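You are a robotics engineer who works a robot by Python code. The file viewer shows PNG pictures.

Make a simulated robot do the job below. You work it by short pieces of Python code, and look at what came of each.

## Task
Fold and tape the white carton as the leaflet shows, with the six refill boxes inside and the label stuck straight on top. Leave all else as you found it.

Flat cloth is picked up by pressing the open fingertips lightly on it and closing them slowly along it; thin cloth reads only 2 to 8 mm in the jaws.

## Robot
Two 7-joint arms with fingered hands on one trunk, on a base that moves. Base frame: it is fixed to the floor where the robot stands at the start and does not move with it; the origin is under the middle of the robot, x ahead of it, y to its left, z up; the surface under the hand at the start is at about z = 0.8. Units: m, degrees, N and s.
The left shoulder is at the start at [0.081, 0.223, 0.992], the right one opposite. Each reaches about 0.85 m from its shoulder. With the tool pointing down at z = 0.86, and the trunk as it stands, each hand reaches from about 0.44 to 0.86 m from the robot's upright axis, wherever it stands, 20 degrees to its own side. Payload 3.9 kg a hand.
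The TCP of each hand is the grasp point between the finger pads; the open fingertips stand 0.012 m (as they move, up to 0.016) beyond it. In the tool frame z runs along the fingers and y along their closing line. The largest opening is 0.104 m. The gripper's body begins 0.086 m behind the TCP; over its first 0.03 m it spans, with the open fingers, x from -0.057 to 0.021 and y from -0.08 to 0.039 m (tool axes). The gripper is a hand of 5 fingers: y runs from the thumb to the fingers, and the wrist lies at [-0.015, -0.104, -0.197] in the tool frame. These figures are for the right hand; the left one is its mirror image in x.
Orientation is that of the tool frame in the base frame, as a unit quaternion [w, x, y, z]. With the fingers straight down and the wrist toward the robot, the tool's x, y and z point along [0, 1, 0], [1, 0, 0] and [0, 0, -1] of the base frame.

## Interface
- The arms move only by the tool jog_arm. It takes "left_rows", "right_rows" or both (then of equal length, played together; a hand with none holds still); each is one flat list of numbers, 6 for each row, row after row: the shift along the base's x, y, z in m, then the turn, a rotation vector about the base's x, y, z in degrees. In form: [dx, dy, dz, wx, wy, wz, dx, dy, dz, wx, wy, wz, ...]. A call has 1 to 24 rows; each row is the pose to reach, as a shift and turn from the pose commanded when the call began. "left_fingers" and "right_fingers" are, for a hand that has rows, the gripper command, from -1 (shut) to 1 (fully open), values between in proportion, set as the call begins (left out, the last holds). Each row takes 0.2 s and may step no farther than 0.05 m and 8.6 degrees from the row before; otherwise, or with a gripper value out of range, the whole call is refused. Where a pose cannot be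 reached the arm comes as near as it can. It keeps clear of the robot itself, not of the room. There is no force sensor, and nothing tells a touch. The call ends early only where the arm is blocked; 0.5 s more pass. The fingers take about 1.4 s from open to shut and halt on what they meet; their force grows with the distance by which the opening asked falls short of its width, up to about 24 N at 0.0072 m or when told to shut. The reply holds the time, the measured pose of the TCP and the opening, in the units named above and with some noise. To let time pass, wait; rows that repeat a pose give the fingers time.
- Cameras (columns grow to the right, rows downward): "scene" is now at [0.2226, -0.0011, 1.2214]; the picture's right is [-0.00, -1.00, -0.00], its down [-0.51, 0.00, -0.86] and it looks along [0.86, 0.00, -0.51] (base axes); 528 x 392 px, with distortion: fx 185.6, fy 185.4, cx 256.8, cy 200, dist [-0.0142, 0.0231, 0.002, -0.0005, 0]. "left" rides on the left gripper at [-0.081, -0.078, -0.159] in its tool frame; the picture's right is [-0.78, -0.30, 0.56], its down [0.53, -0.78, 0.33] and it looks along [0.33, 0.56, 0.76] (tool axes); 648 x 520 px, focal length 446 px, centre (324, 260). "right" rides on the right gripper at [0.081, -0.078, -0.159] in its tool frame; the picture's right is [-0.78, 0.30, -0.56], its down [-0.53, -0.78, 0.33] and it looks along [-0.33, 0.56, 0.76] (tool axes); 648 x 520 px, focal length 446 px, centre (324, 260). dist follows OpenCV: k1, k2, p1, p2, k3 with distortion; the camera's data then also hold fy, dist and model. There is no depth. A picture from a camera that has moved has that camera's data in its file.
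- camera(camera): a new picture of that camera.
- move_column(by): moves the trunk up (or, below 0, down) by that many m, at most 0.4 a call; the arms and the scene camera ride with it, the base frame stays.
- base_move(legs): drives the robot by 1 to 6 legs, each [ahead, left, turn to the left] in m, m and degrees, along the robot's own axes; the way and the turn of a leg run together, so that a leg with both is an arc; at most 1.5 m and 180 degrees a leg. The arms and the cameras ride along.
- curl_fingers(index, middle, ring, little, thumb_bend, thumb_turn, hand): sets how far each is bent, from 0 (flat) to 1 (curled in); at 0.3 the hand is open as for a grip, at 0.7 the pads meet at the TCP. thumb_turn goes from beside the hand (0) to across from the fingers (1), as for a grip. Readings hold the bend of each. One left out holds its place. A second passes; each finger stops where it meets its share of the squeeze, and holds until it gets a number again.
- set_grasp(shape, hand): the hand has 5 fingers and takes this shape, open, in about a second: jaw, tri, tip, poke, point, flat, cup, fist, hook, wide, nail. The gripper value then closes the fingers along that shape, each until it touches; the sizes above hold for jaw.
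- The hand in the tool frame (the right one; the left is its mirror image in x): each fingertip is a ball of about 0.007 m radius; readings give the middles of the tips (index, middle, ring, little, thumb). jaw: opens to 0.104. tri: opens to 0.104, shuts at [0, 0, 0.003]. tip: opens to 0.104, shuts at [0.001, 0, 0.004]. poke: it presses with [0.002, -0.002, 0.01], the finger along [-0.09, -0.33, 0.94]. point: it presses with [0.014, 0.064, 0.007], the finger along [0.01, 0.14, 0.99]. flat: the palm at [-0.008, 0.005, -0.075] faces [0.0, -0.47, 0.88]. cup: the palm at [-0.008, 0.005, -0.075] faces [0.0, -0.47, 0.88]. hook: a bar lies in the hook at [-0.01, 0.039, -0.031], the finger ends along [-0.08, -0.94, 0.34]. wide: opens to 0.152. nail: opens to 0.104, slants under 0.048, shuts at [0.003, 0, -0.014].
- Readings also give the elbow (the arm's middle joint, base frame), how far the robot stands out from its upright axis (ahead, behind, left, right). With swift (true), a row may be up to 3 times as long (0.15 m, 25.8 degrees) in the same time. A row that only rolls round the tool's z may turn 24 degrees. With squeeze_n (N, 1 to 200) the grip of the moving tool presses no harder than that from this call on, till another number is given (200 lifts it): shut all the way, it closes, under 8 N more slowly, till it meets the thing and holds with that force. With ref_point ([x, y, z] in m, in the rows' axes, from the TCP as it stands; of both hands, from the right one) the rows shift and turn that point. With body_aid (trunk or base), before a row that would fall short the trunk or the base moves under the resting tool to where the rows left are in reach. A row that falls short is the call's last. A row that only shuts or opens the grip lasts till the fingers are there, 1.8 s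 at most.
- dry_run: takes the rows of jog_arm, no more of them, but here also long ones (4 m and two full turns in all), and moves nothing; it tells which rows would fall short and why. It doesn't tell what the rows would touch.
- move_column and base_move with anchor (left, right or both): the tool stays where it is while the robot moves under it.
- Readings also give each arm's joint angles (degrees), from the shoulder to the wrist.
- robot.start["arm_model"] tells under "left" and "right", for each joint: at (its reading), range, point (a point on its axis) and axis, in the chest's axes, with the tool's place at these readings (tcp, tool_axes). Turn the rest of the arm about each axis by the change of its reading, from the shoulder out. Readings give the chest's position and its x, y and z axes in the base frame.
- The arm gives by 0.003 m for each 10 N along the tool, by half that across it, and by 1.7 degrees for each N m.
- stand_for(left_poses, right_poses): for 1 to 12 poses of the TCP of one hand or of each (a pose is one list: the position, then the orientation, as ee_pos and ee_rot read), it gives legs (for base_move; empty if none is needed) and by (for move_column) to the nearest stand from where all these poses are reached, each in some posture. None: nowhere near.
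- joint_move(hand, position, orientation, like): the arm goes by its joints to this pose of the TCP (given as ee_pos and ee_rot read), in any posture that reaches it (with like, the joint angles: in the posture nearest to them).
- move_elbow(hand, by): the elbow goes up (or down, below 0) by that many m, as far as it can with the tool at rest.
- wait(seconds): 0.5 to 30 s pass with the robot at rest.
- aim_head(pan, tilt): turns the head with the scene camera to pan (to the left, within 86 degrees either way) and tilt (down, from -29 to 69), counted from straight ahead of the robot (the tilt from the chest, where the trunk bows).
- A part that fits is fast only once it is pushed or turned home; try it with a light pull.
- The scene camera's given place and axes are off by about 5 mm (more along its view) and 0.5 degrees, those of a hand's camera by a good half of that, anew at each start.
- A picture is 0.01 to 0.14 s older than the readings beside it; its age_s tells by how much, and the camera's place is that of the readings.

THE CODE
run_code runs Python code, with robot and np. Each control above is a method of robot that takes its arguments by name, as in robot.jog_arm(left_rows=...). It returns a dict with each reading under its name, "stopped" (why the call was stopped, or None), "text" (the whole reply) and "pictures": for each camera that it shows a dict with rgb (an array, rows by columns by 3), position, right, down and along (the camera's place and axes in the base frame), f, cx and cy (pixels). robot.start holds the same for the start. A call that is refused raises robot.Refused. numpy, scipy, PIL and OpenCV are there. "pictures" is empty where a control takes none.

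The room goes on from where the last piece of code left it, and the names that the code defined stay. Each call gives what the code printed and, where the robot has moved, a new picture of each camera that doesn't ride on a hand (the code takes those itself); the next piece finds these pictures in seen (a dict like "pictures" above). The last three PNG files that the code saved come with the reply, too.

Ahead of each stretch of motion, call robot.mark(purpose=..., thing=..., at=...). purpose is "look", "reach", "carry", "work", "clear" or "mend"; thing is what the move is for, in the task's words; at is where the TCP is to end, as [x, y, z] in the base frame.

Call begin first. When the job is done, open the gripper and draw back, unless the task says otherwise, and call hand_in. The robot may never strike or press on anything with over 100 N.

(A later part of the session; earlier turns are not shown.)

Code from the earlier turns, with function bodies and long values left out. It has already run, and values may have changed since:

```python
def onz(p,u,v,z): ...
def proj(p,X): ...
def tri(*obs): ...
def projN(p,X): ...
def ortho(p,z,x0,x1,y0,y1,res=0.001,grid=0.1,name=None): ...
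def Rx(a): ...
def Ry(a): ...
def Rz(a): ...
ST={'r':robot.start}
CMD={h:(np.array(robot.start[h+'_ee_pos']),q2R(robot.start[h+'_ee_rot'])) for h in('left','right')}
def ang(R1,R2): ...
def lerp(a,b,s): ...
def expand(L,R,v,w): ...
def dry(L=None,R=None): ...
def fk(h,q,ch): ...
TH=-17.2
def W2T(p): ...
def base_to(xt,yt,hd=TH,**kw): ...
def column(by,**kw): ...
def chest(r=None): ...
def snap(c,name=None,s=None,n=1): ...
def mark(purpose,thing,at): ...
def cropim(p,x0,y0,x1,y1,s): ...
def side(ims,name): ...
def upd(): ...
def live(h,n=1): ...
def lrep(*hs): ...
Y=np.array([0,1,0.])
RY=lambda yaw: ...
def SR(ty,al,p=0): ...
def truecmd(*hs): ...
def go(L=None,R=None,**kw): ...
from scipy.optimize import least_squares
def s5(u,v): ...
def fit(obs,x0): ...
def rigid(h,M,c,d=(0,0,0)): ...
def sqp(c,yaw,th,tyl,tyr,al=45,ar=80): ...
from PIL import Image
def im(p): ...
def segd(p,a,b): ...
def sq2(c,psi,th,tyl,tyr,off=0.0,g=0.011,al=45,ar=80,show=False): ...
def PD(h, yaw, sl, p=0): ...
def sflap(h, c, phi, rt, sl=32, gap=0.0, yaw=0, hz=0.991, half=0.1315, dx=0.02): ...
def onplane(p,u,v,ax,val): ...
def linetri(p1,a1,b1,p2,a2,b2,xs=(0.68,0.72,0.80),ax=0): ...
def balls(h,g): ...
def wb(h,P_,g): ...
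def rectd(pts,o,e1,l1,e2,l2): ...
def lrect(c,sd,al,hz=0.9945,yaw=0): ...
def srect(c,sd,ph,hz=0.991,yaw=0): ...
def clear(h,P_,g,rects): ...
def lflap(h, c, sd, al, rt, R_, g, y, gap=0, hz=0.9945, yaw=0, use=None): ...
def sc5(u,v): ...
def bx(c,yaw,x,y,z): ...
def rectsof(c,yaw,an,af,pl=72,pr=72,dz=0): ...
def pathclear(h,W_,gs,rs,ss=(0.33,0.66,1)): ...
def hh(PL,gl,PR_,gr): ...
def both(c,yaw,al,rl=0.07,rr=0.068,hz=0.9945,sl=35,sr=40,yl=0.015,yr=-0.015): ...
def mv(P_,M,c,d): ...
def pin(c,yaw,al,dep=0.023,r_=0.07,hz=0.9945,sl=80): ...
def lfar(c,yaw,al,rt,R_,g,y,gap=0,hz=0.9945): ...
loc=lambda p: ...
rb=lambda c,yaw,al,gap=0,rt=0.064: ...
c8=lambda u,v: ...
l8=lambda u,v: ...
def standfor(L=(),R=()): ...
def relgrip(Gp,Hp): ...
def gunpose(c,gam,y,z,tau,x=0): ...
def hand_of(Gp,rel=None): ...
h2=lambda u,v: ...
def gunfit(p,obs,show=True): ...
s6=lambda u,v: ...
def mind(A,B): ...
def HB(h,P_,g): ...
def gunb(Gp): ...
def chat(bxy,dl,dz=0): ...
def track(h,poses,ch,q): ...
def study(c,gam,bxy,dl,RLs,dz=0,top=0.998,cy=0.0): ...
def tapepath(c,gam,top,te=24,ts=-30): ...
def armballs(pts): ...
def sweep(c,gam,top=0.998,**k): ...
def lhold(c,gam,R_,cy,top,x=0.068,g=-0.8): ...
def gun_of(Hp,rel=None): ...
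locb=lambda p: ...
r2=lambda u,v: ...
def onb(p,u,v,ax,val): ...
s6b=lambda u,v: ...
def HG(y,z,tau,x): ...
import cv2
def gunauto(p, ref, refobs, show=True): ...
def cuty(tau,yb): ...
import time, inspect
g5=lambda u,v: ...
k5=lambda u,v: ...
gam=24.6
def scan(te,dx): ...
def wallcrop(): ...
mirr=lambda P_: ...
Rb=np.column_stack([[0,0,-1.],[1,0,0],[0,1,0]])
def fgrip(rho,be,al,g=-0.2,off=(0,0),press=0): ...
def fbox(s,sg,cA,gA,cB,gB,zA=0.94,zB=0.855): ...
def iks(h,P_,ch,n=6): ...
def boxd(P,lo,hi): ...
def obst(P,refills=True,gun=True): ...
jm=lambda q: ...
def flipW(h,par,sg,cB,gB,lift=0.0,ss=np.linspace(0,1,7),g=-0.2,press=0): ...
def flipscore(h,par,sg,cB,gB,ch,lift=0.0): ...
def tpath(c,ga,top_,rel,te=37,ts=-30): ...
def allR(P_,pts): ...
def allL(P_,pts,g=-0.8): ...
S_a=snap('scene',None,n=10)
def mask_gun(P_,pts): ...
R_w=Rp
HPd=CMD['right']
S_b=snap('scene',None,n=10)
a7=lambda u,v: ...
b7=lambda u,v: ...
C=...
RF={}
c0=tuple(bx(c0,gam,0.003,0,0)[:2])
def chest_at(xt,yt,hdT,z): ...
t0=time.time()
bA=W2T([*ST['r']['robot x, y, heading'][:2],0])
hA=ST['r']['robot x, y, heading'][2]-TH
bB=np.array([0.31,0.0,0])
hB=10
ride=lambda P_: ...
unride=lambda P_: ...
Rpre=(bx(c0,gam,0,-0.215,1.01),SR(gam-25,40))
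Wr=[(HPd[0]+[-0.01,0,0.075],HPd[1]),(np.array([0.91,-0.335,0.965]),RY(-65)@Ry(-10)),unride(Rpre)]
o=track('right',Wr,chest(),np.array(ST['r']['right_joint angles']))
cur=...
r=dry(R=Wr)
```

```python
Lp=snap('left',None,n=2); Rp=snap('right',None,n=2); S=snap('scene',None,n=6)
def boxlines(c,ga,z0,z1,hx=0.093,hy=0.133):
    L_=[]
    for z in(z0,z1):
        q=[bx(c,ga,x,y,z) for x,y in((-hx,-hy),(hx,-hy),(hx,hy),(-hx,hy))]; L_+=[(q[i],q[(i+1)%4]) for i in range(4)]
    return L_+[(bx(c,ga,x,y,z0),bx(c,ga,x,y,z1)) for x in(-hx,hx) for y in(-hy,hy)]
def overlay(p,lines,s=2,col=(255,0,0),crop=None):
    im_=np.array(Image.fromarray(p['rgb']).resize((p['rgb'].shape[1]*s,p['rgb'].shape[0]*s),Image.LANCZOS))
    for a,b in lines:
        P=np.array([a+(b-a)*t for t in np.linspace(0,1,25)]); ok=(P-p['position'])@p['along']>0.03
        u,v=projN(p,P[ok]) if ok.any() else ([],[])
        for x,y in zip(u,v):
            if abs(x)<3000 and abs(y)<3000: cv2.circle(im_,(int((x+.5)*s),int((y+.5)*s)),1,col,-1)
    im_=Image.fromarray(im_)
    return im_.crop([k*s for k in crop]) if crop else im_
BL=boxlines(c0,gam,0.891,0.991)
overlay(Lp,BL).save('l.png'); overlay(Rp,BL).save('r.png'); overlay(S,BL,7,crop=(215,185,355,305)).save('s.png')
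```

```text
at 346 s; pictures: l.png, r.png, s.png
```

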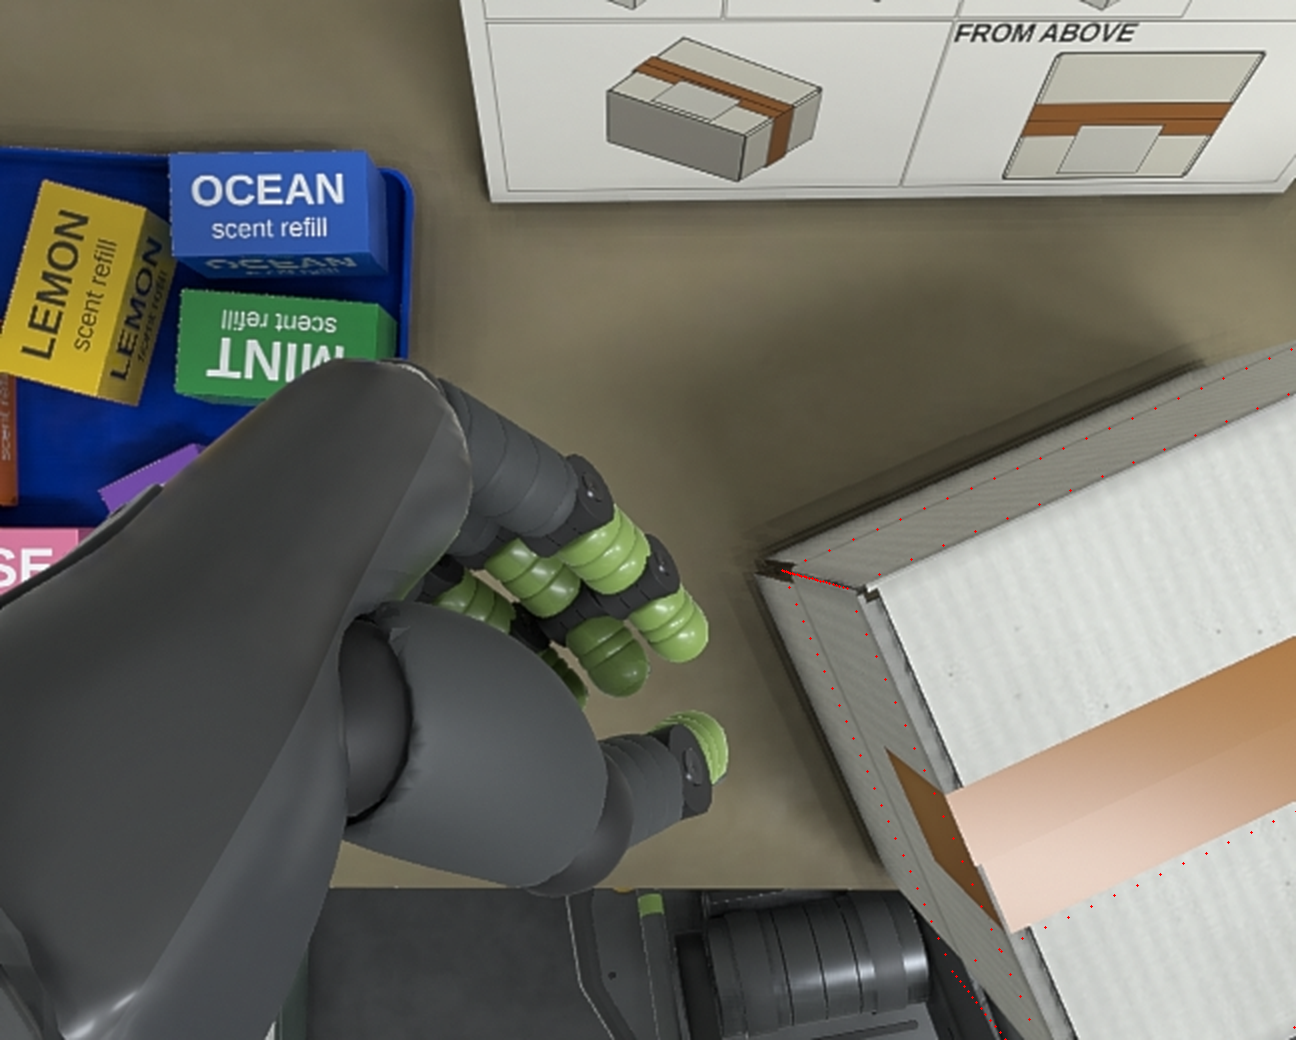

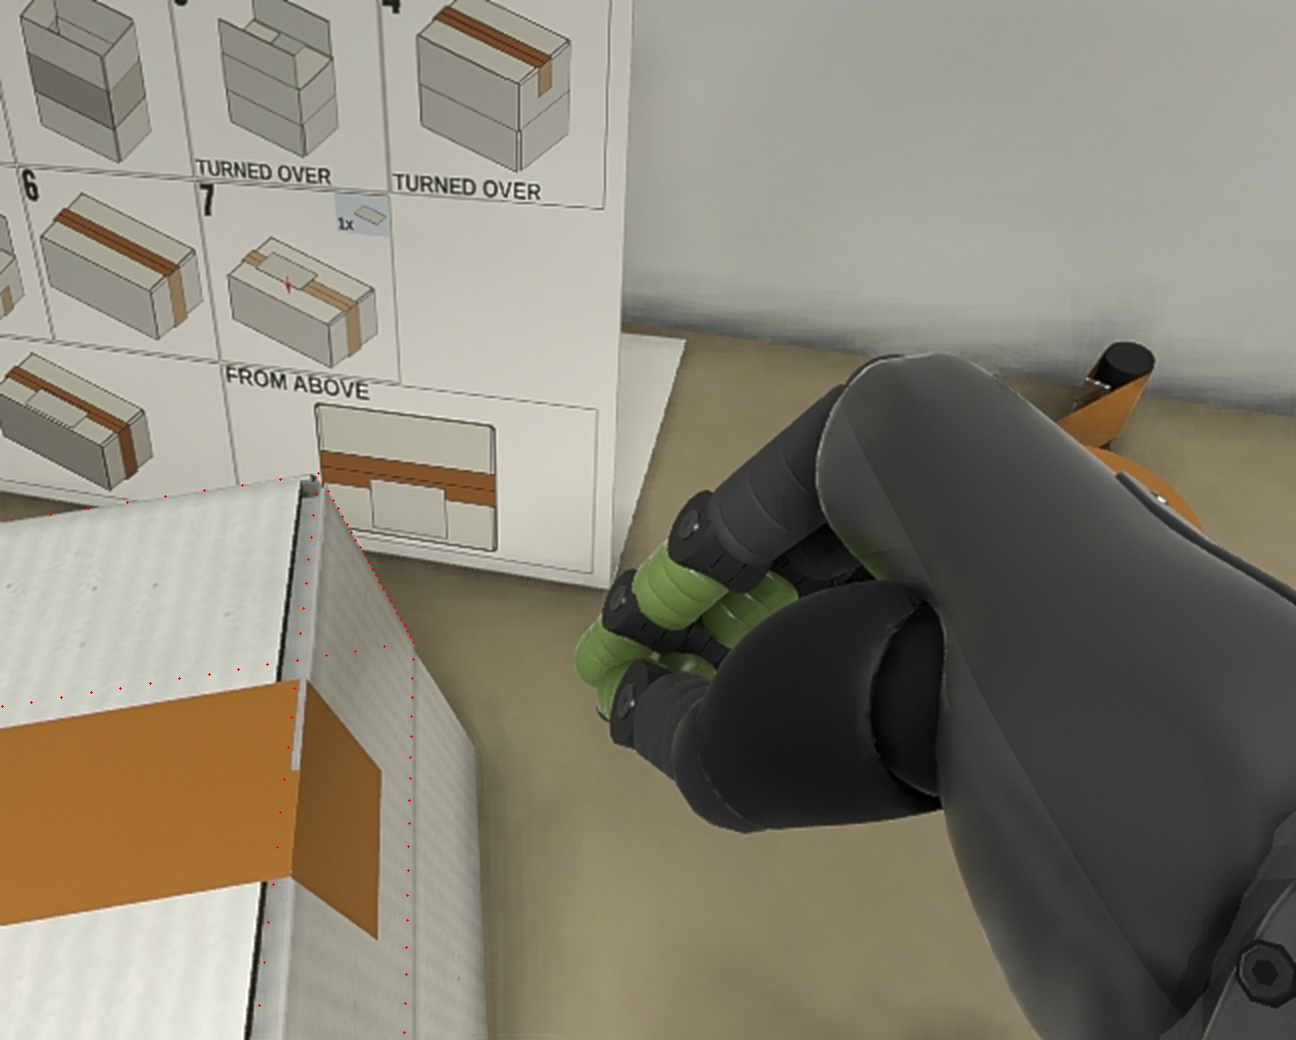

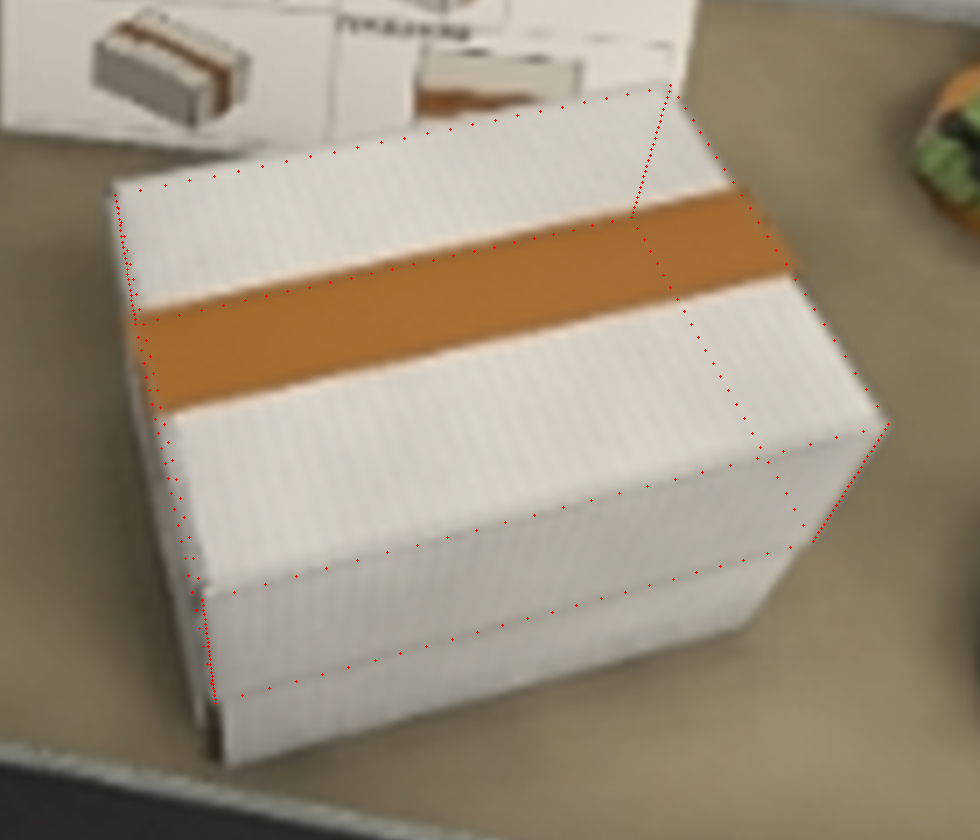

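```python
L_b=Lp; R_b=Rp; S_c=S
cB,gB=(0.705,0.07),12; OZ=-0.010
ch=chest(); qr=np.array(ST['r']['right_joint angles']); ql=np.array(ST['r']['left_joint angles'])
ftR=np.array(ST['r']['right_fingertips'])
def pivot(Rl,s,press=0.0,lift=0.0):
    c_,M=fbox(s,-1,c0,gam,cB,gB); ga=gam+(gB-gam)*s; R_=Rz(ga)@Rl
    p=ftR@Rl.T; i=p[:,1].argmax()
    return (c_+[0,0,lift]+M@[0,-0.133-0.007+press,OZ]-R_@ftR[i],R_)
for ty,sl,pp in((-25,40,0),(-15,50,0),(0,50,0),(0,55,15),(10,45,0),(0,45,20),(-10,55,20)):
    Rl=SR(ty,sl,pp); p=(ftR@Rl.T)[:,1]; B,nm=balls('right',-1); fr=(B[:,:3]@Rl.T)[:,1]+B[:,3]-(p.max()+0.007)
    oth=[(round(-fr[i]*1000),nm[i]) for i in np.argsort(-fr) if 'tip' not in nm[i] or nm[i]=='tip_'][:3]
    W_=[pivot(Rl,s) for s in np.linspace(0,1,7)]; o=track('right',W_,ch,qr)
    ob={}
    for P_,k in zip(W_,o):
        for a,b in obst(np.vstack([HB('right',P_,-1),armballs(k[2])])).items(): ob[a]=min(ob.get(a,9),round(float(b),3))
    print((ty,sl,pp),((p.max()-p)*1000).round(1),oth,round(max(k[1] for k in o),1),round(min(jm(k[0]) for k in o)),ob)
for rho in(125,135,145):
    for be in(-30,-25):
        W_=flipW('left',(rho,be,0,0,OZ),-1,cB,gB,0,np.linspace(0,1,13),-0.3)
        pre=(W_[0][0]+Rz(gam)@[0,0.03,0],W_[0][1]); o=track('left',[pre]+W_,ch,ql); ob={}
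        for P_,k in zip([pre]+W_,o):
            for a,b in obst(np.vstack([HB('left',P_,-0.3),armballs(k[2])])).items(): ob[a]=min(ob.get(a,9),round(float(b),3))
        print(rho,be,round(max(k[1] for k in o),1),round(min(jm(k[0]) for k in o)),ob,round(ang(pre[1],CMD['left'][1])),o[0][0].round(),o[-1][0].round())
```

```text
(-25, 40, 0) [ 0.  11.5 24.3 58.4  4.1] [(-7, 'cam'), (-1, 'tip_'), (8, 'tmcp')] 2.8 3 {'table': 0.039, 'label': 0.084, 'wall': 0.68, 'tray': 0.41, 'gun': 0.2, 'leaf': 0.163}
(-15, 50, 0) [ 0.  10.8 22.7 51.3  4.6] [(6, 'tip_'), (9, 'idip'), (19, 'mdip')] 0.1 19 {'table': 0.031, 'label': 0.072, 'wall': 0.68, 'tray': 0.41, 'gun': 0.182, 'leaf': 0.15}
(0, 50, 0) [ 0.  12.  23.7 43.2  6. ] [(6, 'idip'), (14, 'tip_'), (17, 'mdip')] 3.1 3 {'table': 0.031, 'label': 0.065, 'wall': 0.679, 'tray': 0.409, 'gun': 0.172, 'leaf': 0.139}
(0, 55, 15) [ 0.  10.2 21.5 48.   4.6] [(8, 'tip_'), (9, 'idip'), (19, 'mdip')] 4.0 3 {'table': 0.028, 'label': 0.034, 'wall': 0.68, 'tray': 0.41, 'gun': 0.177, 'leaf': 0.147}
(10, 45, 0) [ 0.  13.3 25.3 38.3  7. ] [(3, 'idip'), (15, 'mdip'), (16, 'ipip')] 42.0 3 {'table': 0.035, 'label': 0.074, 'wall': 0.679, 'tray': 0.409, 'gun': 0.174, 'leaf': 0.134}
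(0, 45, 20) [ 0.  12.3 25.2 53.6  5.1] [(6, 'tip_'), (8, 'idip'), (20, 'mdip')] 0.0 15 {'table': 0.035, 'label': 0.055, 'wall': 0.68, 'tray': 0.41, 'gun': 0.189, 'leaf': 0.154}
(-10, 55, 20) [ 0.   9.3 20.7 54.5  3.4] [(0, 'tip_'), (11, 'idip'), (13, 'tmcp')] 0.0 15 {'table': 0.028, 'label': 0.046, 'wall': 0.681, 'tray': 0.411, 'gun': 0.19, 'leaf': 0.16}
125 -30 0.0 21 {'table': 0.011, 'label': 0.378, 'wall': 0.043, 'tray': 0.032, 'gun': 0.513, 'leaf': 0.162} 97 [ 52.  49. -80.  84. -35.  78. -79.] [  14.   53.  -63.   91. -138.  -51. -147.]
125 -25 0.0 23 {'table': -0.004, 'label': 0.378, 'wall': 0.044, 'tray': 0.032, 'gun': 0.513, 'leaf': 0.176} 98 [ 51.  52. -79.  89. -37.  72. -74.] [  23.   53.  -73.   86. -137.  -57. -143.]
135 -30 0.0 22 {'table': 0.029, 'label': 0.376, 'wall': 0.041, 'tray': 0.016, 'gun': 0.514, 'leaf': 0.16} 106 [ 52.  47. -82.  79. -29.  82. -76.] [  13.   56.  -60.   96. -135.  -40. -143.]
135 -25 0.0 24 {'table': 0.014, 'label': 0.376, 'wall': 0.041, 'tray': 0.012, 'gun': 0.514, 'leaf': 0.173} 107 [ 51.  50. -81.  84. -30.  77. -71.] [  21.   56.  -72.   92. -134.  -48. -138.]
145 -30 0.0 23 {'table': 0.026, 'label': 0.375, 'wall': 0.039, 'tray': 0.003, 'gun': 0.515, 'leaf': 0.162} 115 [ 51.  45. -84.  75. -23.  87. -73.] [  12.   58.  -58.  101. -131.  -30. -139.]
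145 -25 0.0 25 {'table': 0.032, 'label': 0.375, 'wall': 0.039, 'tray': 0.009, 'gun': 0.515, 'leaf': 0.175} 116 [ 50.  48. -82.  80. -24.  82. -68.] [  21.   59.  -70.   97. -131.  -39. -134.]
at 346 s; pictures: none, as the robot has not moved
```

```python
RlP=SR(-8,48,10); PAR=(130,-30,0,0,OZ); GL=-0.3
def inbox(B,c=None,ga=None):
    c=c0 if c is None else c; ga=gam if ga is None else ga
    return np.column_stack([(B[:,:3]-[c[0],c[1],0])@Rz(ga),B[:,3]])
PL0=flipW('left',PAR,-1,cB,gB,0,[0],GL)[0]; PR0=pivot(RlP,0); Tn=Rz(gam)@Y
preL=(PL0[0]+0.02*Tn,PL0[1]); preR=(PR0[0]-0.02*Tn,PR0[1])
WL=[(preL[0]+0.04*Tn+[0.01,0,0.04],lerp(CMD['left'],preL,0.8)[1]),preL]; WRr=[(preR[0]-0.02*Tn+[0,0,0.02],preR[1]),preR]
P_=expand(WL,WRr,0.04,7.5)
for h,g,q in(('left',GL,ql),('right',-1,qr)):
    o=track(h,P_[h],ch,q)
    print(h,[round(boxd(inbox(HB(h,p,g)),(-0.093,-0.135,0.8),(0.093,0.135,0.994)),3).item() for p in P_[h]],round(max(k[1] for k in o),1),min(min(obst(np.vstack([HB(h,p,g),armballs(k[2])])).values()) for p,k in zip(P_[h],o)))
r=dry(L=WL,R=WRr)
if 'fall short' not in r['text']:
    mark('reach','carton, to turn it upright',preL[0])
    go(L=WL,R=WRr,lf=GL); lrep(); print(ST['r']['left_fingertips'],ST['r']['right_fingertips'],W2T(ST['r']['left_elbow']))
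    for h in('left','right'):
        t_,R_=live(h); print(h,[locb(t_+R_@np.array(f)).tolist() for f in ST['r'][h+'_fingertips']])
    Lp=snap('left',None); Rp=snap('right',None); side([overlay(Lp,BL,1),overlay(Rp,BL,1)],'c1.png')
```

```text
left [0.067, 0.059, 0.054, 0.052, 0.051, 0.052, 0.053, 0.054, 0.055, 0.055, 0.056, 0.043, 0.031, 0.018] 0.0 0.029130215220823083
right [0.066, 0.063, 0.06, 0.058, 0.055, 0.052, 0.05, 0.047, 0.044, 0.041, 0.039, 0.032, 0.025, 0.019] 0.1 0.07098327005298762
every row is in reach
left fingertips at the last pose, as now bent (base frame): [[0.645, -0.051, 0.915], [0.633, -0.044, 0.925], [0.622, -0.035, 0.932], [0.612, -0.017, 0.935], [0.657, -0.045, 0.938]]
right fingertips at the last pose, as now bent (base frame): [[0.689, -0.372, 0.93], [0.686, -0.383, 0.917], [0.688, -0.397, 0.908], [0.722, -0.421, 0.908], [0.684, -0.378, 0.926]]
t 350.3
 left: pos [0.6329 0.1505 0.9267] err [-1.2  0.3  0.4]mm 0.2deg w=0.0368 q=[41.9, 45.4, -64.9, 82.0, -41.6, 83.8, -70.5]
 right: pos [ 0.7643 -0.1583  0.9272] err [-1.1  0.4 -0.7]mm 0.2deg w=0.0 q=[24.6, 76.3, -52.1, 112.4, -77.2, 9.6, -162.0]
 live left [0.6326 0.1503 0.9266] err [-1.6  0.2  0.3] 0.13 bend [0.56, 0.56, 0.56, 0.56, 0.57, 1.0] 
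   tips [[0.6228, 0.1388, 0.9055], [0.6081, 0.1419, 0.9143], [0.6481, 0.155, 0.948]]
 live right [ 0.7666 -0.1583  0.9272] err [ 1.3  0.4 -0.7] 0.18 bend [0.7, 0.72, 0.71, 0.45, 0.72, 1.0] 
   tips [[0.7695, -0.1512, 0.9293], [0.7702, -0.1636, 0.9167], [0.7666, -0.1579, 0.925]]
[[-0.0059, 0.025, 0.004], [0.0115, 0.026, 0.0037], [0.0269, 0.0263, 0.0], [0.0431, 0.0274, -0.0117], [0.0001, -0.0267, 0.0027]] [[0.0055, 0.0042, 0.0038], [-0.0119, 0.0014, 0.0028], [-0.0263, 0.0035, -0.0005], [-0.043, 0.041, -0.0119], [-0.0014, -0.0002, 0.0018]] [0.4101 0.4675 1.0462]
left [[-0.0113, 0.1646, 0.9055], [-0.0234, 0.1736, 0.9143], [-0.0324, 0.1844, 0.9215], [-0.0394, 0.2026, 0.9259], [0.0184, 0.1688, 0.948]]
right [[0.0013, -0.1602, 0.9293], [-0.0032, -0.1717, 0.9167], [-0.0034, -0.1841, 0.9084], [0.0279, -0.213, 0.9079], [-0.0041, -0.165, 0.925]]
at 350 s; pictures: scene, c1.png
```

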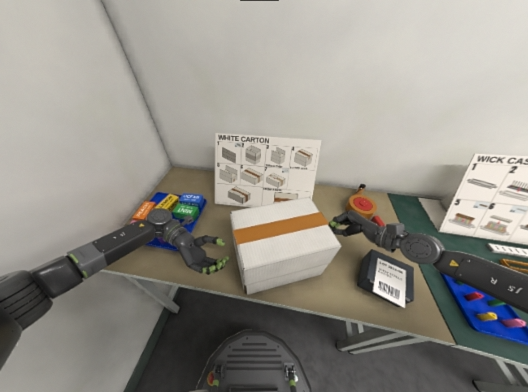

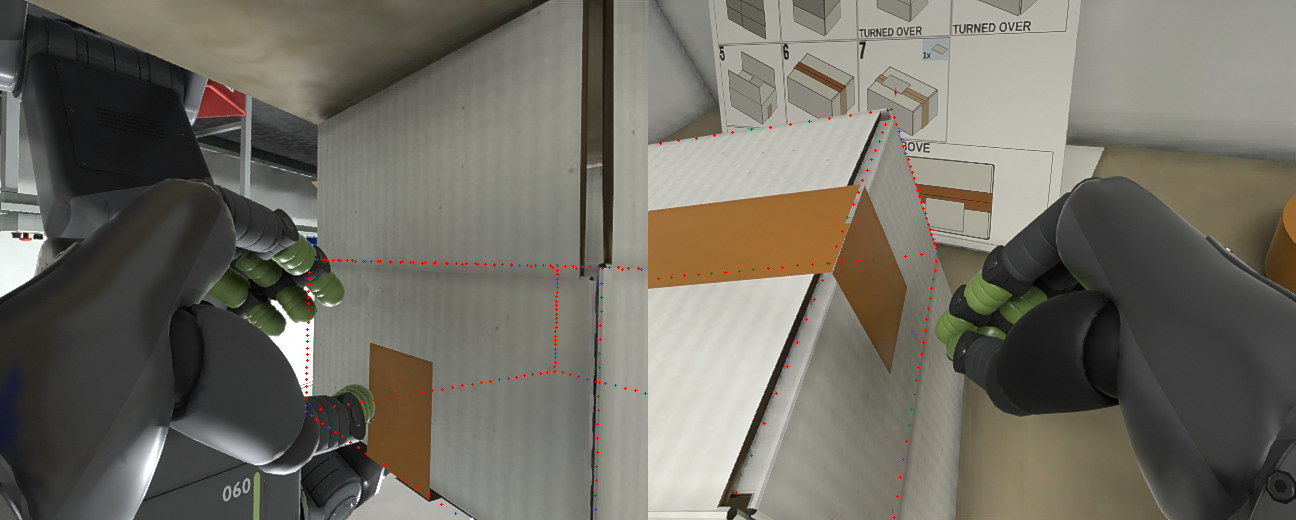

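```python
ftL=np.array(ST['r']['left_fingertips']); ql=np.array(ST['r']['left_joint angles']); qr=np.array(ST['r']['right_joint angles'])
OZ=-0.008
def lgrip(rho,be,press=0.0):
    best=min((abs(((ftL[0]-ftL[4])@mirr((np.zeros(3),Ry(rho)@Rb@Ry(be)@Rx(al)))[1].T)[1]),al) for al in np.arange(-10,10,0.25))
    R_=mirr((np.zeros(3),Ry(rho)@Rb@Ry(be)@Rx(best[1])))[1]; mid=R_@(ftL[0]+ftL[4])/2
    return np.array([0,0.133+0.007-press,OZ])-mid,R_,best[1]
def lflip(rho,be,ss,press=0.0,lift=0.0):
    t_,R_,_=lgrip(rho,be,press); W_=[]
    for s in ss:
        c_,M=fbox(s,-1,c0,gam,cB,gB); W_.append((c_+M@t_+[0,0,lift],M@R_))
    return W_
for rho,be in((130,-30),(135,-25),(140,-22),(140,-18),(135,-20)):
    t_,R_,al=lgrip(rho,be); B,nm=balls('left',GL); p=t_+B[:,:3]@R_.T
    d=np.linalg.norm(np.maximum(np.maximum(np.array([-0.093,-0.135,-0.14])-p,p-[0.093,0.133,0.054]),0),axis=1)-B[:,3]
    W_=lflip(rho,be,np.linspace(0,1,13)); o=track('left',W_,ch,ql); ob={}
    for P_,k in zip(W_,o):
        for a,b in obst(np.vstack([HB('left',P_,GL),armballs(k[2])])).items(): ob[a]=min(ob.get(a,9),round(float(b),3))
    print(rho,be,al,[(nm[i],round(d[i]*1000)) for i in np.argsort(d)[:7]],'cam',p[-1].round(3),round(d[-1],3),round(max(k[1] for k in o),1),round(min(jm(k[0]) for k in o)),ob)
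```

```text
130 -30 -5.25 [('ttip', -4), ('itip', -4), ('mtip', 4), ('idip', 6), ('tip_', 13), ('mdip', 14), ('rtip', 16)] cam [ 0.17   0.235 -0.031] 0.106 0.1 19 {'table': 0.004, 'label': 0.372, 'wall': 0.047, 'tray': 0.039, 'gun': 0.512, 'leaf': 0.16}
135 -25 -4.5 [('ttip', -4), ('itip', -4), ('mtip', 2), ('idip', 6), ('mdip', 13), ('tip_', 13), ('rtip', 14)] cam [ 0.16   0.248 -0.041] 0.111 0.0 21 {'table': 0.003, 'label': 0.372, 'wall': 0.046, 'tray': 0.034, 'gun': 0.512, 'leaf': 0.171}
140 -22 -4.25 [('ttip', -5), ('itip', -4), ('mtip', 1), ('idip', 7), ('rtip', 12), ('mdip', 12), ('tip_', 14)] cam [ 0.152  0.256 -0.051] 0.114 0.0 22 {'table': 0.003, 'label': 0.371, 'wall': 0.045, 'tray': 0.031, 'gun': 0.512, 'leaf': 0.178}
140 -18 -3.5 [('ttip', -5), ('itip', -4), ('mtip', 0), ('idip', 7), ('rtip', 10), ('mdip', 11), ('tip_', 14)] cam [ 0.146  0.266 -0.046] 0.121 0.0 24 {'table': -0.009, 'label': 0.371, 'wall': 0.046, 'tray': 0.026, 'gun': 0.512, 'leaf': 0.189}
135 -20 -3.75 [('ttip', -5), ('itip', -4), ('mtip', 1), ('idip', 7), ('rtip', 11), ('mdip', 12), ('tip_', 14)] cam [ 0.152  0.261 -0.036] 0.119 0.0 23 {'table': -0.011, 'label': 0.372, 'wall': 0.046, 'tray': 0.027, 'gun': 0.512, 'leaf': 0.185}
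at 350 s; pictures: none, as the robot has not moved
```

```python
for rho,be in((135,-30),(140,-30),(145,-30),(145,-26),(135,-35),(140,-35),(150,-26)):
    W_=lflip(rho,be,np.linspace(0,1,13)); o=track('left',W_,ch,ql); ob={}
    for i,(P_,k) in enumerate(zip(W_,o)):
        for a,b in obst(np.vstack([HB('left',P_,GL),armballs(k[2])])).items():
            if b<ob.get(a,(9,))[0]: ob[a]=(round(float(b),3),i)
    t_,R_,al=lgrip(rho,be); B,nm=balls('left',GL); p=t_+B[:,:3]@R_.T; d=p[:,1]-0.133-B[:,3]
    print(rho,be,round(max(k[1] for k in o),1),round(min(jm(k[0]) for k in o)),{a:ob[a] for a in('table','tray','wall')},'wrist end',o[-1][2][5].round(3),'start',o[0][2][5].round(3),[(nm[i],round(d[i]*1000)) for i in np.argsort(d)[2:5]])
```

```text
135 -30 0.1 19 {'table': (0.013, 12), 'tray': (0.039, 12), 'wall': (0.045, 7)} wrist end [0.501 0.347 0.833] start [0.7   0.338 0.962] [('mtip', 4), ('idip', 6), ('tip_', 13)]
140 -30 0.0 20 {'table': (0.022, 12), 'tray': (0.038, 12), 'wall': (0.044, 7)} wrist end [0.499 0.347 0.846] start [0.702 0.339 0.949] [('mtip', 4), ('idip', 6), ('tip_', 13)]
145 -30 0.0 20 {'table': (0.031, 12), 'tray': (0.025, 0), 'wall': (0.043, 8)} wrist end [0.498 0.347 0.859] start [0.703 0.34  0.937] [('mtip', 4), ('idip', 6), ('tip_', 13)]
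145 -26 0.0 22 {'table': (0.023, 12), 'tray': (0.033, 0), 'wall': (0.043, 7)} wrist end [0.504 0.354 0.85 ] start [0.693 0.342 0.945] [('mtip', 3), ('idip', 6), ('tip_', 13)]
135 -35 0.1 17 {'table': (0.022, 12), 'tray': (0.042, 12), 'wall': (0.044, 7)} wrist end [0.491 0.336 0.841] start [0.715 0.335 0.954] [('idip', 5), ('mtip', 5), ('tip_', 12)]
140 -35 0.1 16 {'table': (0.032, 12), 'tray': (0.029, 0), 'wall': (0.044, 7)} wrist end [0.49  0.336 0.855] start [0.716 0.336 0.94 ] [('idip', 5), ('mtip', 5), ('tip_', 12)]
150 -26 0.0 22 {'table': (0.03, 12), 'tray': (0.022, 0), 'wall': (0.042, 8)} wrist end [0.504 0.354 0.862] start [0.694 0.342 0.933] [('mtip', 3), ('idip', 6), ('tip_', 13)]
at 350 s; pictures: none, as the robot has not moved
```

```python
from scipy.interpolate import PchipInterpolator as PCH
zf=PCH([0,15,32,60,90,120,150,165,180],[0.955,0.976,0.986,0.975,0.948,0.926,0.908,0.890,0.868])
def fbox(s,sg,cA,gA,cB,gB,z=None):
    M=Rz(gA+(gB-gA)*s)@Ry(sg*180*s); c=np.array(cA)+(np.array(cB)-np.array(cA))*s
    return np.array([c[0],c[1],float(zf(180*s))]),M
RHO,BE,PRS=142,-30,0.004
def both(s,press=PRS,dz=0): return lflip(RHO,BE,[s],press,dz)[0],pivot(RlP,s,press,dz)
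def elbmax(h,pts):
    a,e,w=pts[1],pts[3],pts[5]; u=(w-a)/np.linalg.norm(w-a); c=a+u*((e-a)@u); r=np.linalg.norm(e-c); return c[1]+r*np.sqrt(1-u[1]**2)
o=track('left',[both(s)[0] for s in np.linspace(0,1,13)],ch,ql); print([round(elbmax('left',k[2]),2).item() for k in o],[round(k[2][3][1],2).item() for k in o])
dry(L=[both(s)[0] for s in np.linspace(0,1,13)],R=[both(s)[1] for s in np.linspace(0,1,13)])
A0,A1=both(0,-0.004,-0.015),both(0,PRS,-0.015)
mark('reach','carton, to turn it upright',A1[0][0])
go(L=[A0[0],A1[0]],R=[A0[1],A1[1]],v=[0.01,0.003],w=5); lrep()
A2=both(0)
mark('carry','carton, turned upright',both(1,PRS,-0.015)[0][0])
go(L=[A2[0]],R=[A2[1]],v=0.006); lrep()
Lp=snap('left',None); Rp=snap('right',None); BL2=boxlines(c0,gam,0.906,1.006); side([overlay(Lp,BL2,1),overlay(Rp,BL2,1)],'c1.png')
```

```text
[0.46, 0.48, 0.49, 0.5, 0.51, 0.52, 0.53, 0.53, 0.54, 0.54, 0.53, 0.52, 0.51] [0.45, 0.47, 0.49, 0.5, 0.51, 0.52, 0.52, 0.53, 0.52, 0.49, 0.45, 0.46, 0.47]
every row is in reach
left fingertips at the last pose, as now bent (base frame): [[0.724, -0.008, 0.895], [0.735, 0.0, 0.884], [0.743, 0.011, 0.874], [0.749, 0.029, 0.868], [0.689, -0.005, 0.858]]
right fingertips at the last pose, as now bent (base frame): [[0.682, -0.277, 0.876], [0.676, -0.287, 0.863], [0.675, -0.301, 0.854], [0.703, -0.332, 0.854], [0.676, -0.282, 0.872]]
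t 352.0
 left: pos [0.6415 0.1265 0.9316] err [-0.9  5.3 -0.7]mm 0.2deg w=0.0369 q=[44.3, 39.5, -66.9, 76.7, -38.7, 88.7, -62.5]
 right: pos [ 0.7585 -0.1425  0.9308] err [ 3.1 -5.6  0.9]mm 0.6deg w=0.0 q=[26.4, 75.6, -54.2, 115.4, -104.8, 9.2, -134.4]
 live left [0.6404 0.1266 0.9318] err [-2.   5.5 -0.5] 0.28 bend [0.56, 0.56, 0.56, 0.56, 0.56, 1.0] 
   tips [[0.6255, 0.1145, 0.9126], [0.6137, 0.1195, 0.9242], [0.6558, 0.131, 0.9517]]
 live right [ 0.7589 -0.1415  0.9303] err [ 3.5 -4.6  0.4] 0.48 bend [0.7, 0.72, 0.71, 0.45, 0.72, 1.0] 
   tips [[0.7618, -0.1345, 0.9324], [0.7624, -0.1469, 0.9198], [0.7589, -0.1411, 0.9281]]
t 353.1
 left: pos [0.6412 0.1248 0.9474] err [-1.2  3.7  0.1]mm 0.3deg w=0.0349 q=[45.0, 40.7, -66.3, 79.3, -38.2, 88.1, -60.4]
 right: pos [ 0.7568 -0.1418  0.9442] err [ 1.4 -4.9 -0.7]mm 0.6deg w=0.0 q=[26.4, 77.0, -52.5, 117.4, -106.3, 10.7, -131.3]
 live left [0.6409 0.1266 0.9463] err [-1.5  5.4 -1. ] 0.31 bend [0.56, 0.57, 0.56, 0.56, 0.57, 1.0] 
   tips [[0.6259, 0.1152, 0.9268], [0.6157, 0.1196, 0.9396], [0.6533, 0.1302, 0.9627]]
 live right [ 0.7579 -0.1422  0.9455] err [ 2.5 -5.3  0.6] 0.53 bend [0.7, 0.72, 0.71, 0.45, 0.72, 1.0] 
   tips [[0.7615, -0.1347, 0.9476], [0.7614, -0.1476, 0.935], [0.7579, -0.1417, 0.9432]]
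at 353 s; pictures: scene, c1.png
```

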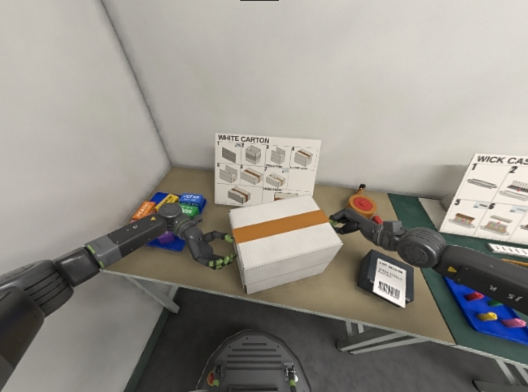

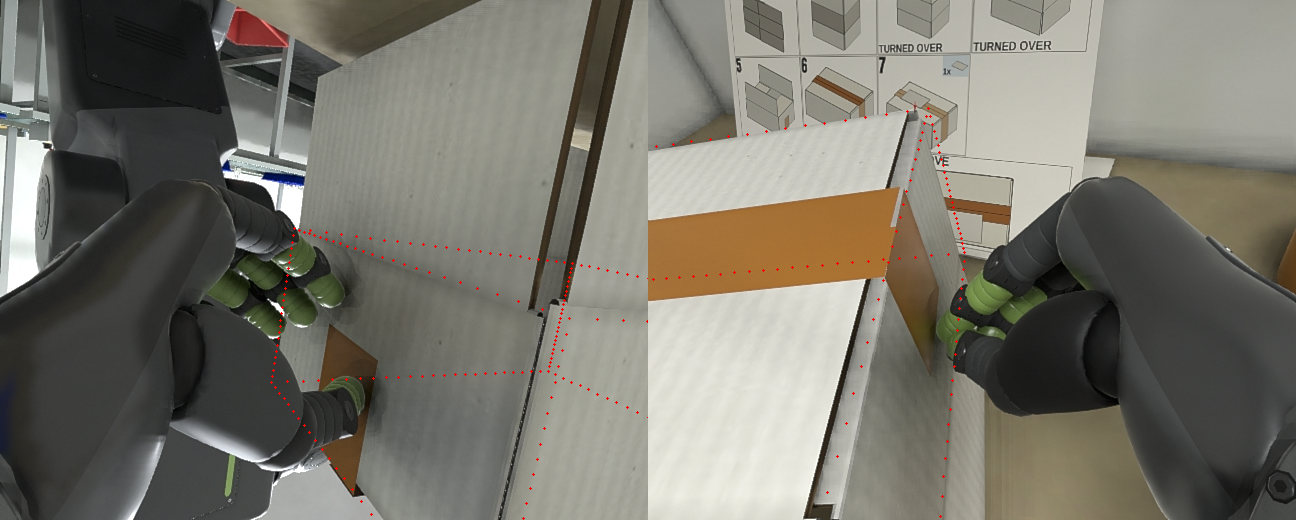

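```python
PRS=0.003
ss=np.linspace(0,1,25)[1:]
WB=[both(s,PRS) for s in ss]
go(L=[w_[0] for w_ in WB],R=[w_[1] for w_ in WB],v=0.045,w=8.4); lrep()
Lp=snap('left',None); Rp=snap('right',None); S=snap('scene',None,n=4); BL2=boxlines(cB,gB,0.817,0.917); side([overlay(Lp,BL2,1),overlay(Rp,BL2,1)],'c1.png'); overlay(S,BL2,6,crop=(185,165,355,315)).save('s.png')
```

```text
t 358.4
 left: pos [0.6754 0.2126 0.8759] err [-1.1  4.1  0.2]mm 0.2deg w=0.0353 q=[-7.2, 43.3, -29.2, 100.1, -164.9, -26.6, -118.8]
 right: pos [ 0.7295 -0.0714  0.8745] err [ 0.4 -1.1  0.6]mm 0.7deg w=0.0 q=[-6.7, 41.9, -21.6, 121.9, -157.9, 32.7, -109.7]
 live left [0.6738 0.2123 0.8751] err [-2.7  3.8 -0.5] 0.15 bend [0.58, 0.57, 0.56, 0.56, 0.57, 1.0] 
   tips [[0.6913, 0.2125, 0.8932], [0.6986, 0.2221, 0.8826], [0.6584, 0.2058, 0.8558]]
 live right [ 0.7298 -0.0712  0.8746] err [ 0.7 -0.9  0.7] 0.5 bend [0.7, 0.71, 0.71, 0.45, 0.73, 1.0] 
   tips [[0.7341, -0.065, 0.8767], [0.7334, -0.0771, 0.8646], [0.7303, -0.0713, 0.8736]]
at 358 s; pictures: scene, c1.png, s.png
```

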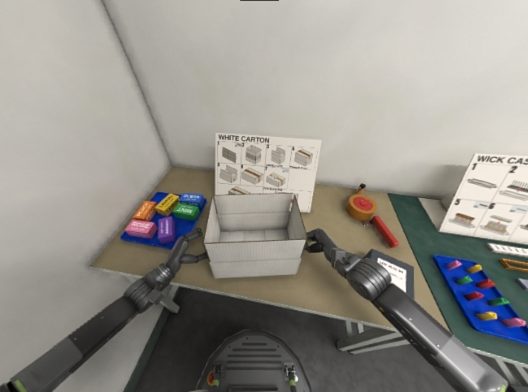

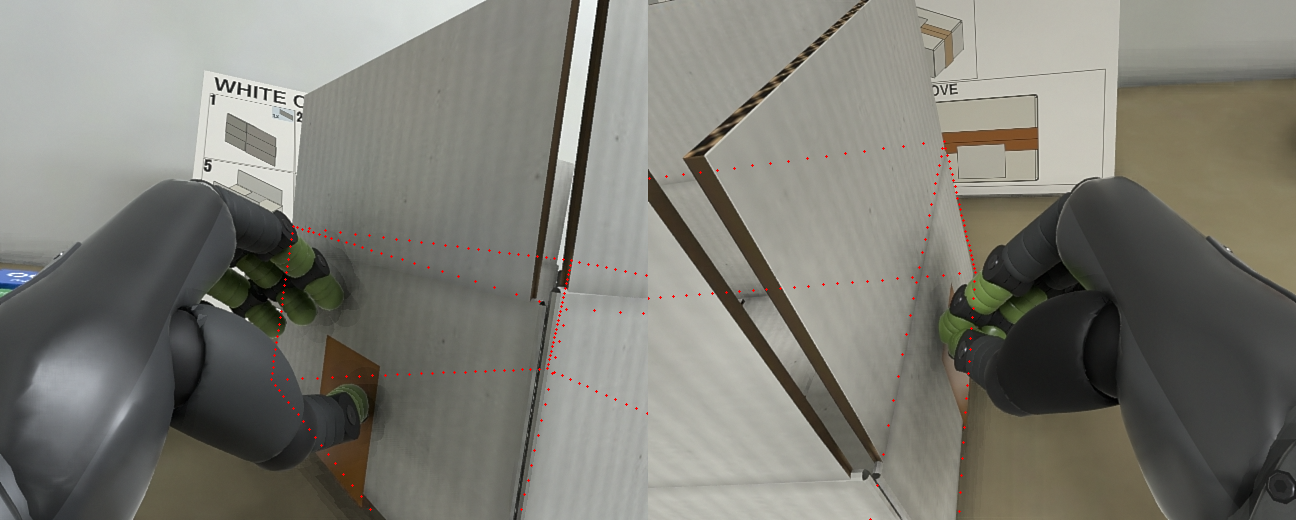

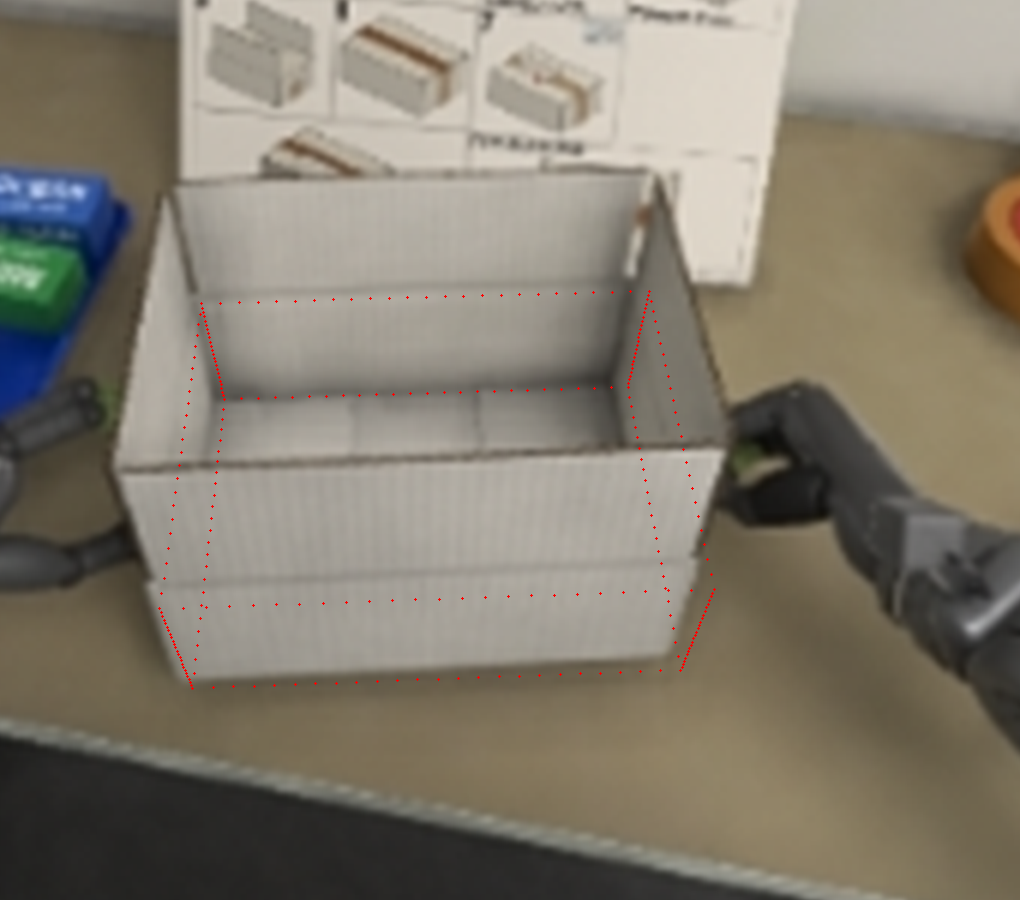

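```python
E1=both(1,PRS,-0.018); Tn=Rz(gB)@Y
E2=((E1[0][0]+0.008*Tn,E1[0][1]),(E1[1][0]-0.008*Tn,E1[1][1]))
E3=((E1[0][0]+0.035*Tn+[0,0,0.015],E1[0][1]),(E1[1][0]-0.045*Tn+[0,0,0.02],E1[1][1]))
r=dry(L=[E1[0],E2[0],E3[0]],R=[E1[1],E2[1],E3[1]])
go(L=[E1[0]],R=[E1[1]],v=0.005); lrep()
mark('clear','carton',E3[0][0])
go(L=[E2[0],E3[0]],R=[E2[1],E3[1]],v=[0.004,0.02])
Lp=snap('left',None); Rp=snap('right',None); S=snap('scene',None,n=6); BL2=boxlines(cB,gB,0.802,0.902); side([overlay(Lp,BL2,1),overlay(Rp,BL2,1)],'c1.png'); overlay(S,BL2,6,crop=(185,165,355,315)).save('s.png')
```

```text
every row is in reach
left fingertips at the last pose, as now bent (base frame): [[0.727, 0.03, 0.891], [0.737, 0.036, 0.88], [0.746, 0.047, 0.871], [0.752, 0.065, 0.865], [0.694, 0.033, 0.854]]
right fingertips at the last pose, as now bent (base frame): [[0.678, -0.322, 0.878], [0.673, -0.333, 0.866], [0.671, -0.347, 0.856], [0.699, -0.378, 0.856], [0.671, -0.328, 0.875]]
t 359.7
 left: pos [0.6744 0.2132 0.8621] err [-2.1  4.7  4.4]mm 0.3deg w=0.0356 q=[-3.8, 44.7, -35.6, 96.5, -156.7, -30.5, -125.8]
 right: pos [ 0.7316 -0.0722  0.86  ] err [ 2.5 -2.   4.1]mm 0.7deg w=0.0 q=[-9.0, 37.1, -18.3, 119.0, -153.5, 31.6, -119.0]
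 live left [0.6735 0.2136 0.8611] err [-3.   5.1  3.4] 0.24 bend [0.56, 0.57, 0.56, 0.56, 0.57, 1.0] 
   tips [[0.6914, 0.2123, 0.881], [0.6983, 0.2234, 0.8686], [0.6594, 0.2067, 0.8444]]
 live right [ 0.7306 -0.0712  0.859 ] err [ 1.5 -1.   3. ] 0.66 bend [0.7, 0.71, 0.71, 0.45, 0.73, 1.0] 
   tips [[0.7349, -0.0651, 0.8611], [0.7342, -0.0771, 0.849], [0.7311, -0.0714, 0.858]]
t 361.8
 left: pos [0.6686 0.2412 0.8726] err [-0.6 -1.6 -0.1]mm 0.1deg w=0.0374 q=[-1.3, 52.4, -40.4, 97.3, -147.0, -34.6, -129.5]
 right: pos [ 0.7387 -0.1139  0.8743] err [ 0.2  0.4 -1.6]mm 0.4deg w=0.0 q=[-10.2, 46.6, -15.4, 119.6, -145.0, 27.9, -118.5]
at 362 s; pictures: scene, c1.png, s.png
```

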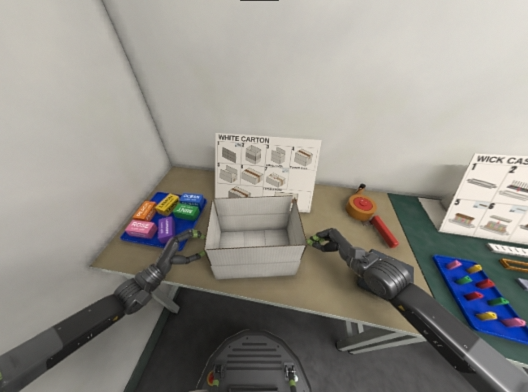

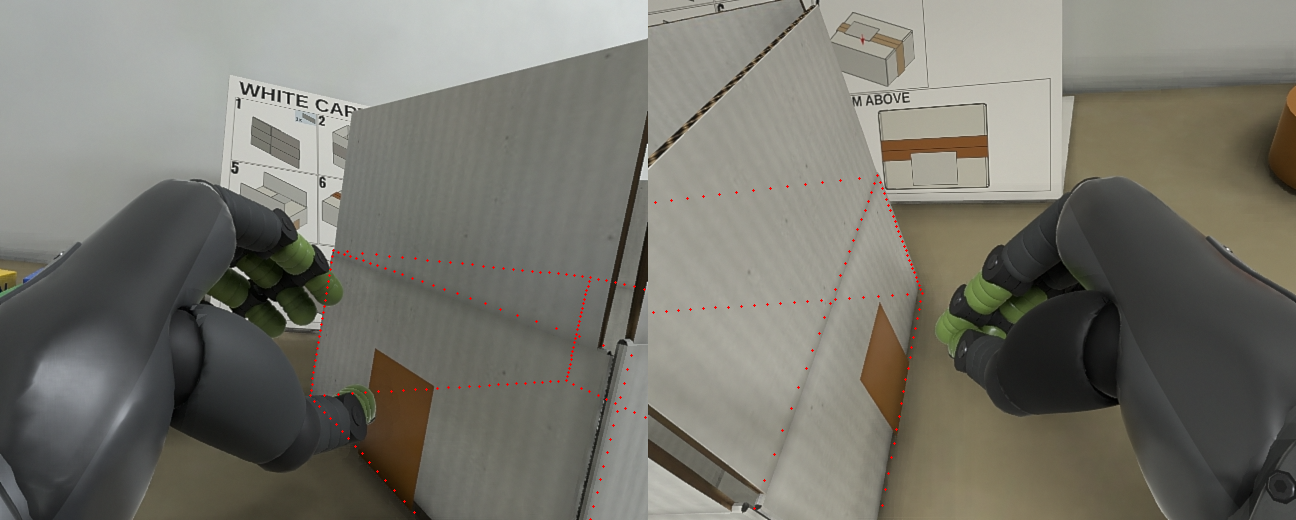

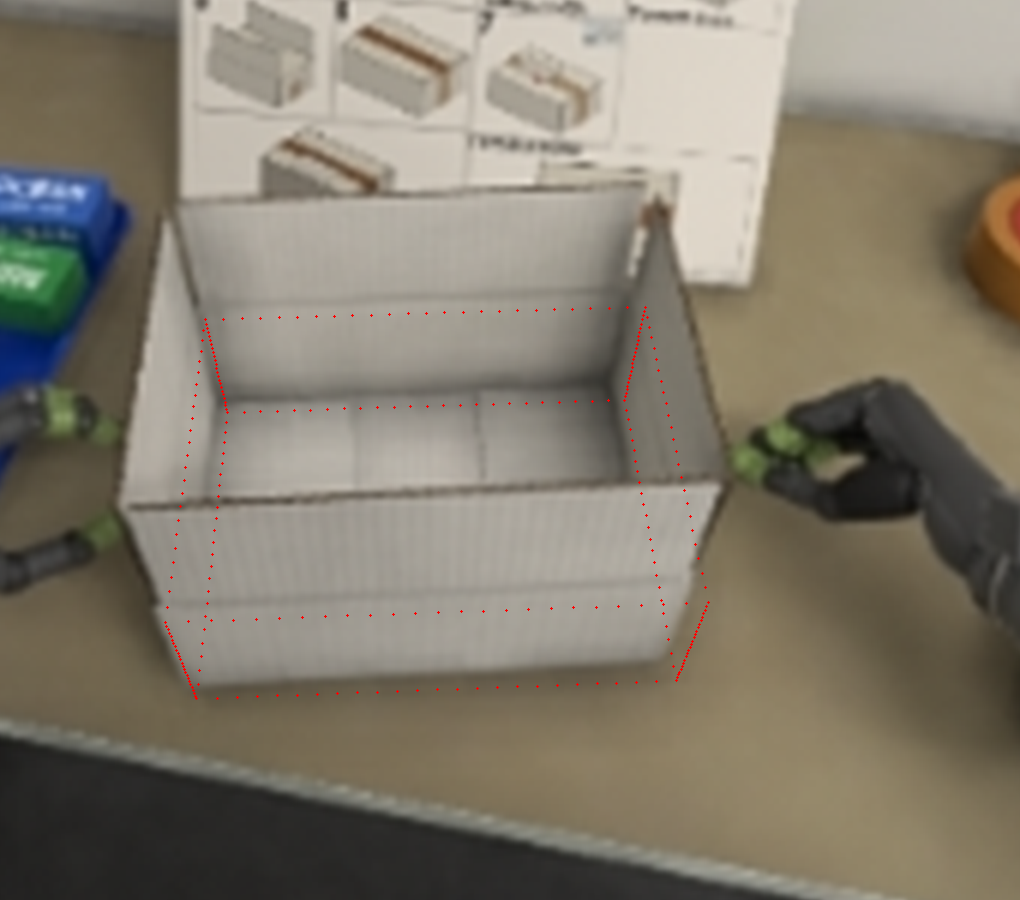

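```python
def fitbox(obs,c,ga,show=True):
    f=lambda x:np.concatenate([(proj(p,bx(x[:2],x[2],*loc))-np.array(uv))*np.linalg.norm(bx(x[:2],x[2],*loc)-p['position'])/p['f']*1000*w_ for p,uv,loc,w_ in obs])
    s=least_squares(f,[c[0],c[1],ga],x_scale=[.001,.001,.5])
    if show: print('box',s.x.round(4),'res mm',s.fun.round(1))
    return (float(s.x[0]),float(s.x[1])),float(s.x[2])
s6=lambda u,v:(185+u/6-0.42,165+v/6-0.42)
obs=[(Lp,(334,252),(0.093,0.133,0.902),1),(Lp,(614,348),(-0.092,0.132,0.902),1),(Lp,(312,395),(0.093,0.133,0.803),.5),
(Rp,(877-648,176),(0.093,-0.133,0.902),1),(Rp,(921-648,292),(0.093,-0.133,0.803),.5),(Rp,(761-648,500),(-0.092,-0.132,0.902),1)]
c1,g1=fitbox(obs,cB,gB)
fitbox([(S,s6(157,608),(-0.093,0.133,0.903),1),(S,s6(692,572),(-0.093,-0.133,0.903),1),(S,s6(188,690),(-0.093,0.133,0.801),1),(S,s6(665,660),(-0.093,-0.133,0.801),1)],cB,gB)
side([cropim(L_b,0,65,220,290,5)],'c1.png')
cropim(R_w,0,0,10,10,1)
```

```text
box [ 0.714   0.0702 13.5934] res mm [-3.9 -2.4  2.  -0.5 -2.2 -1.5  2.  -7.6  0.5 -4.8 -0.   5.5]
box [ 0.7129  0.0792 13.6521] res mm [-0.3  1.   0.7  2.1  0.9 -0.9 -1.4 -1.8]
at 362 s; pictures: c1.png
```

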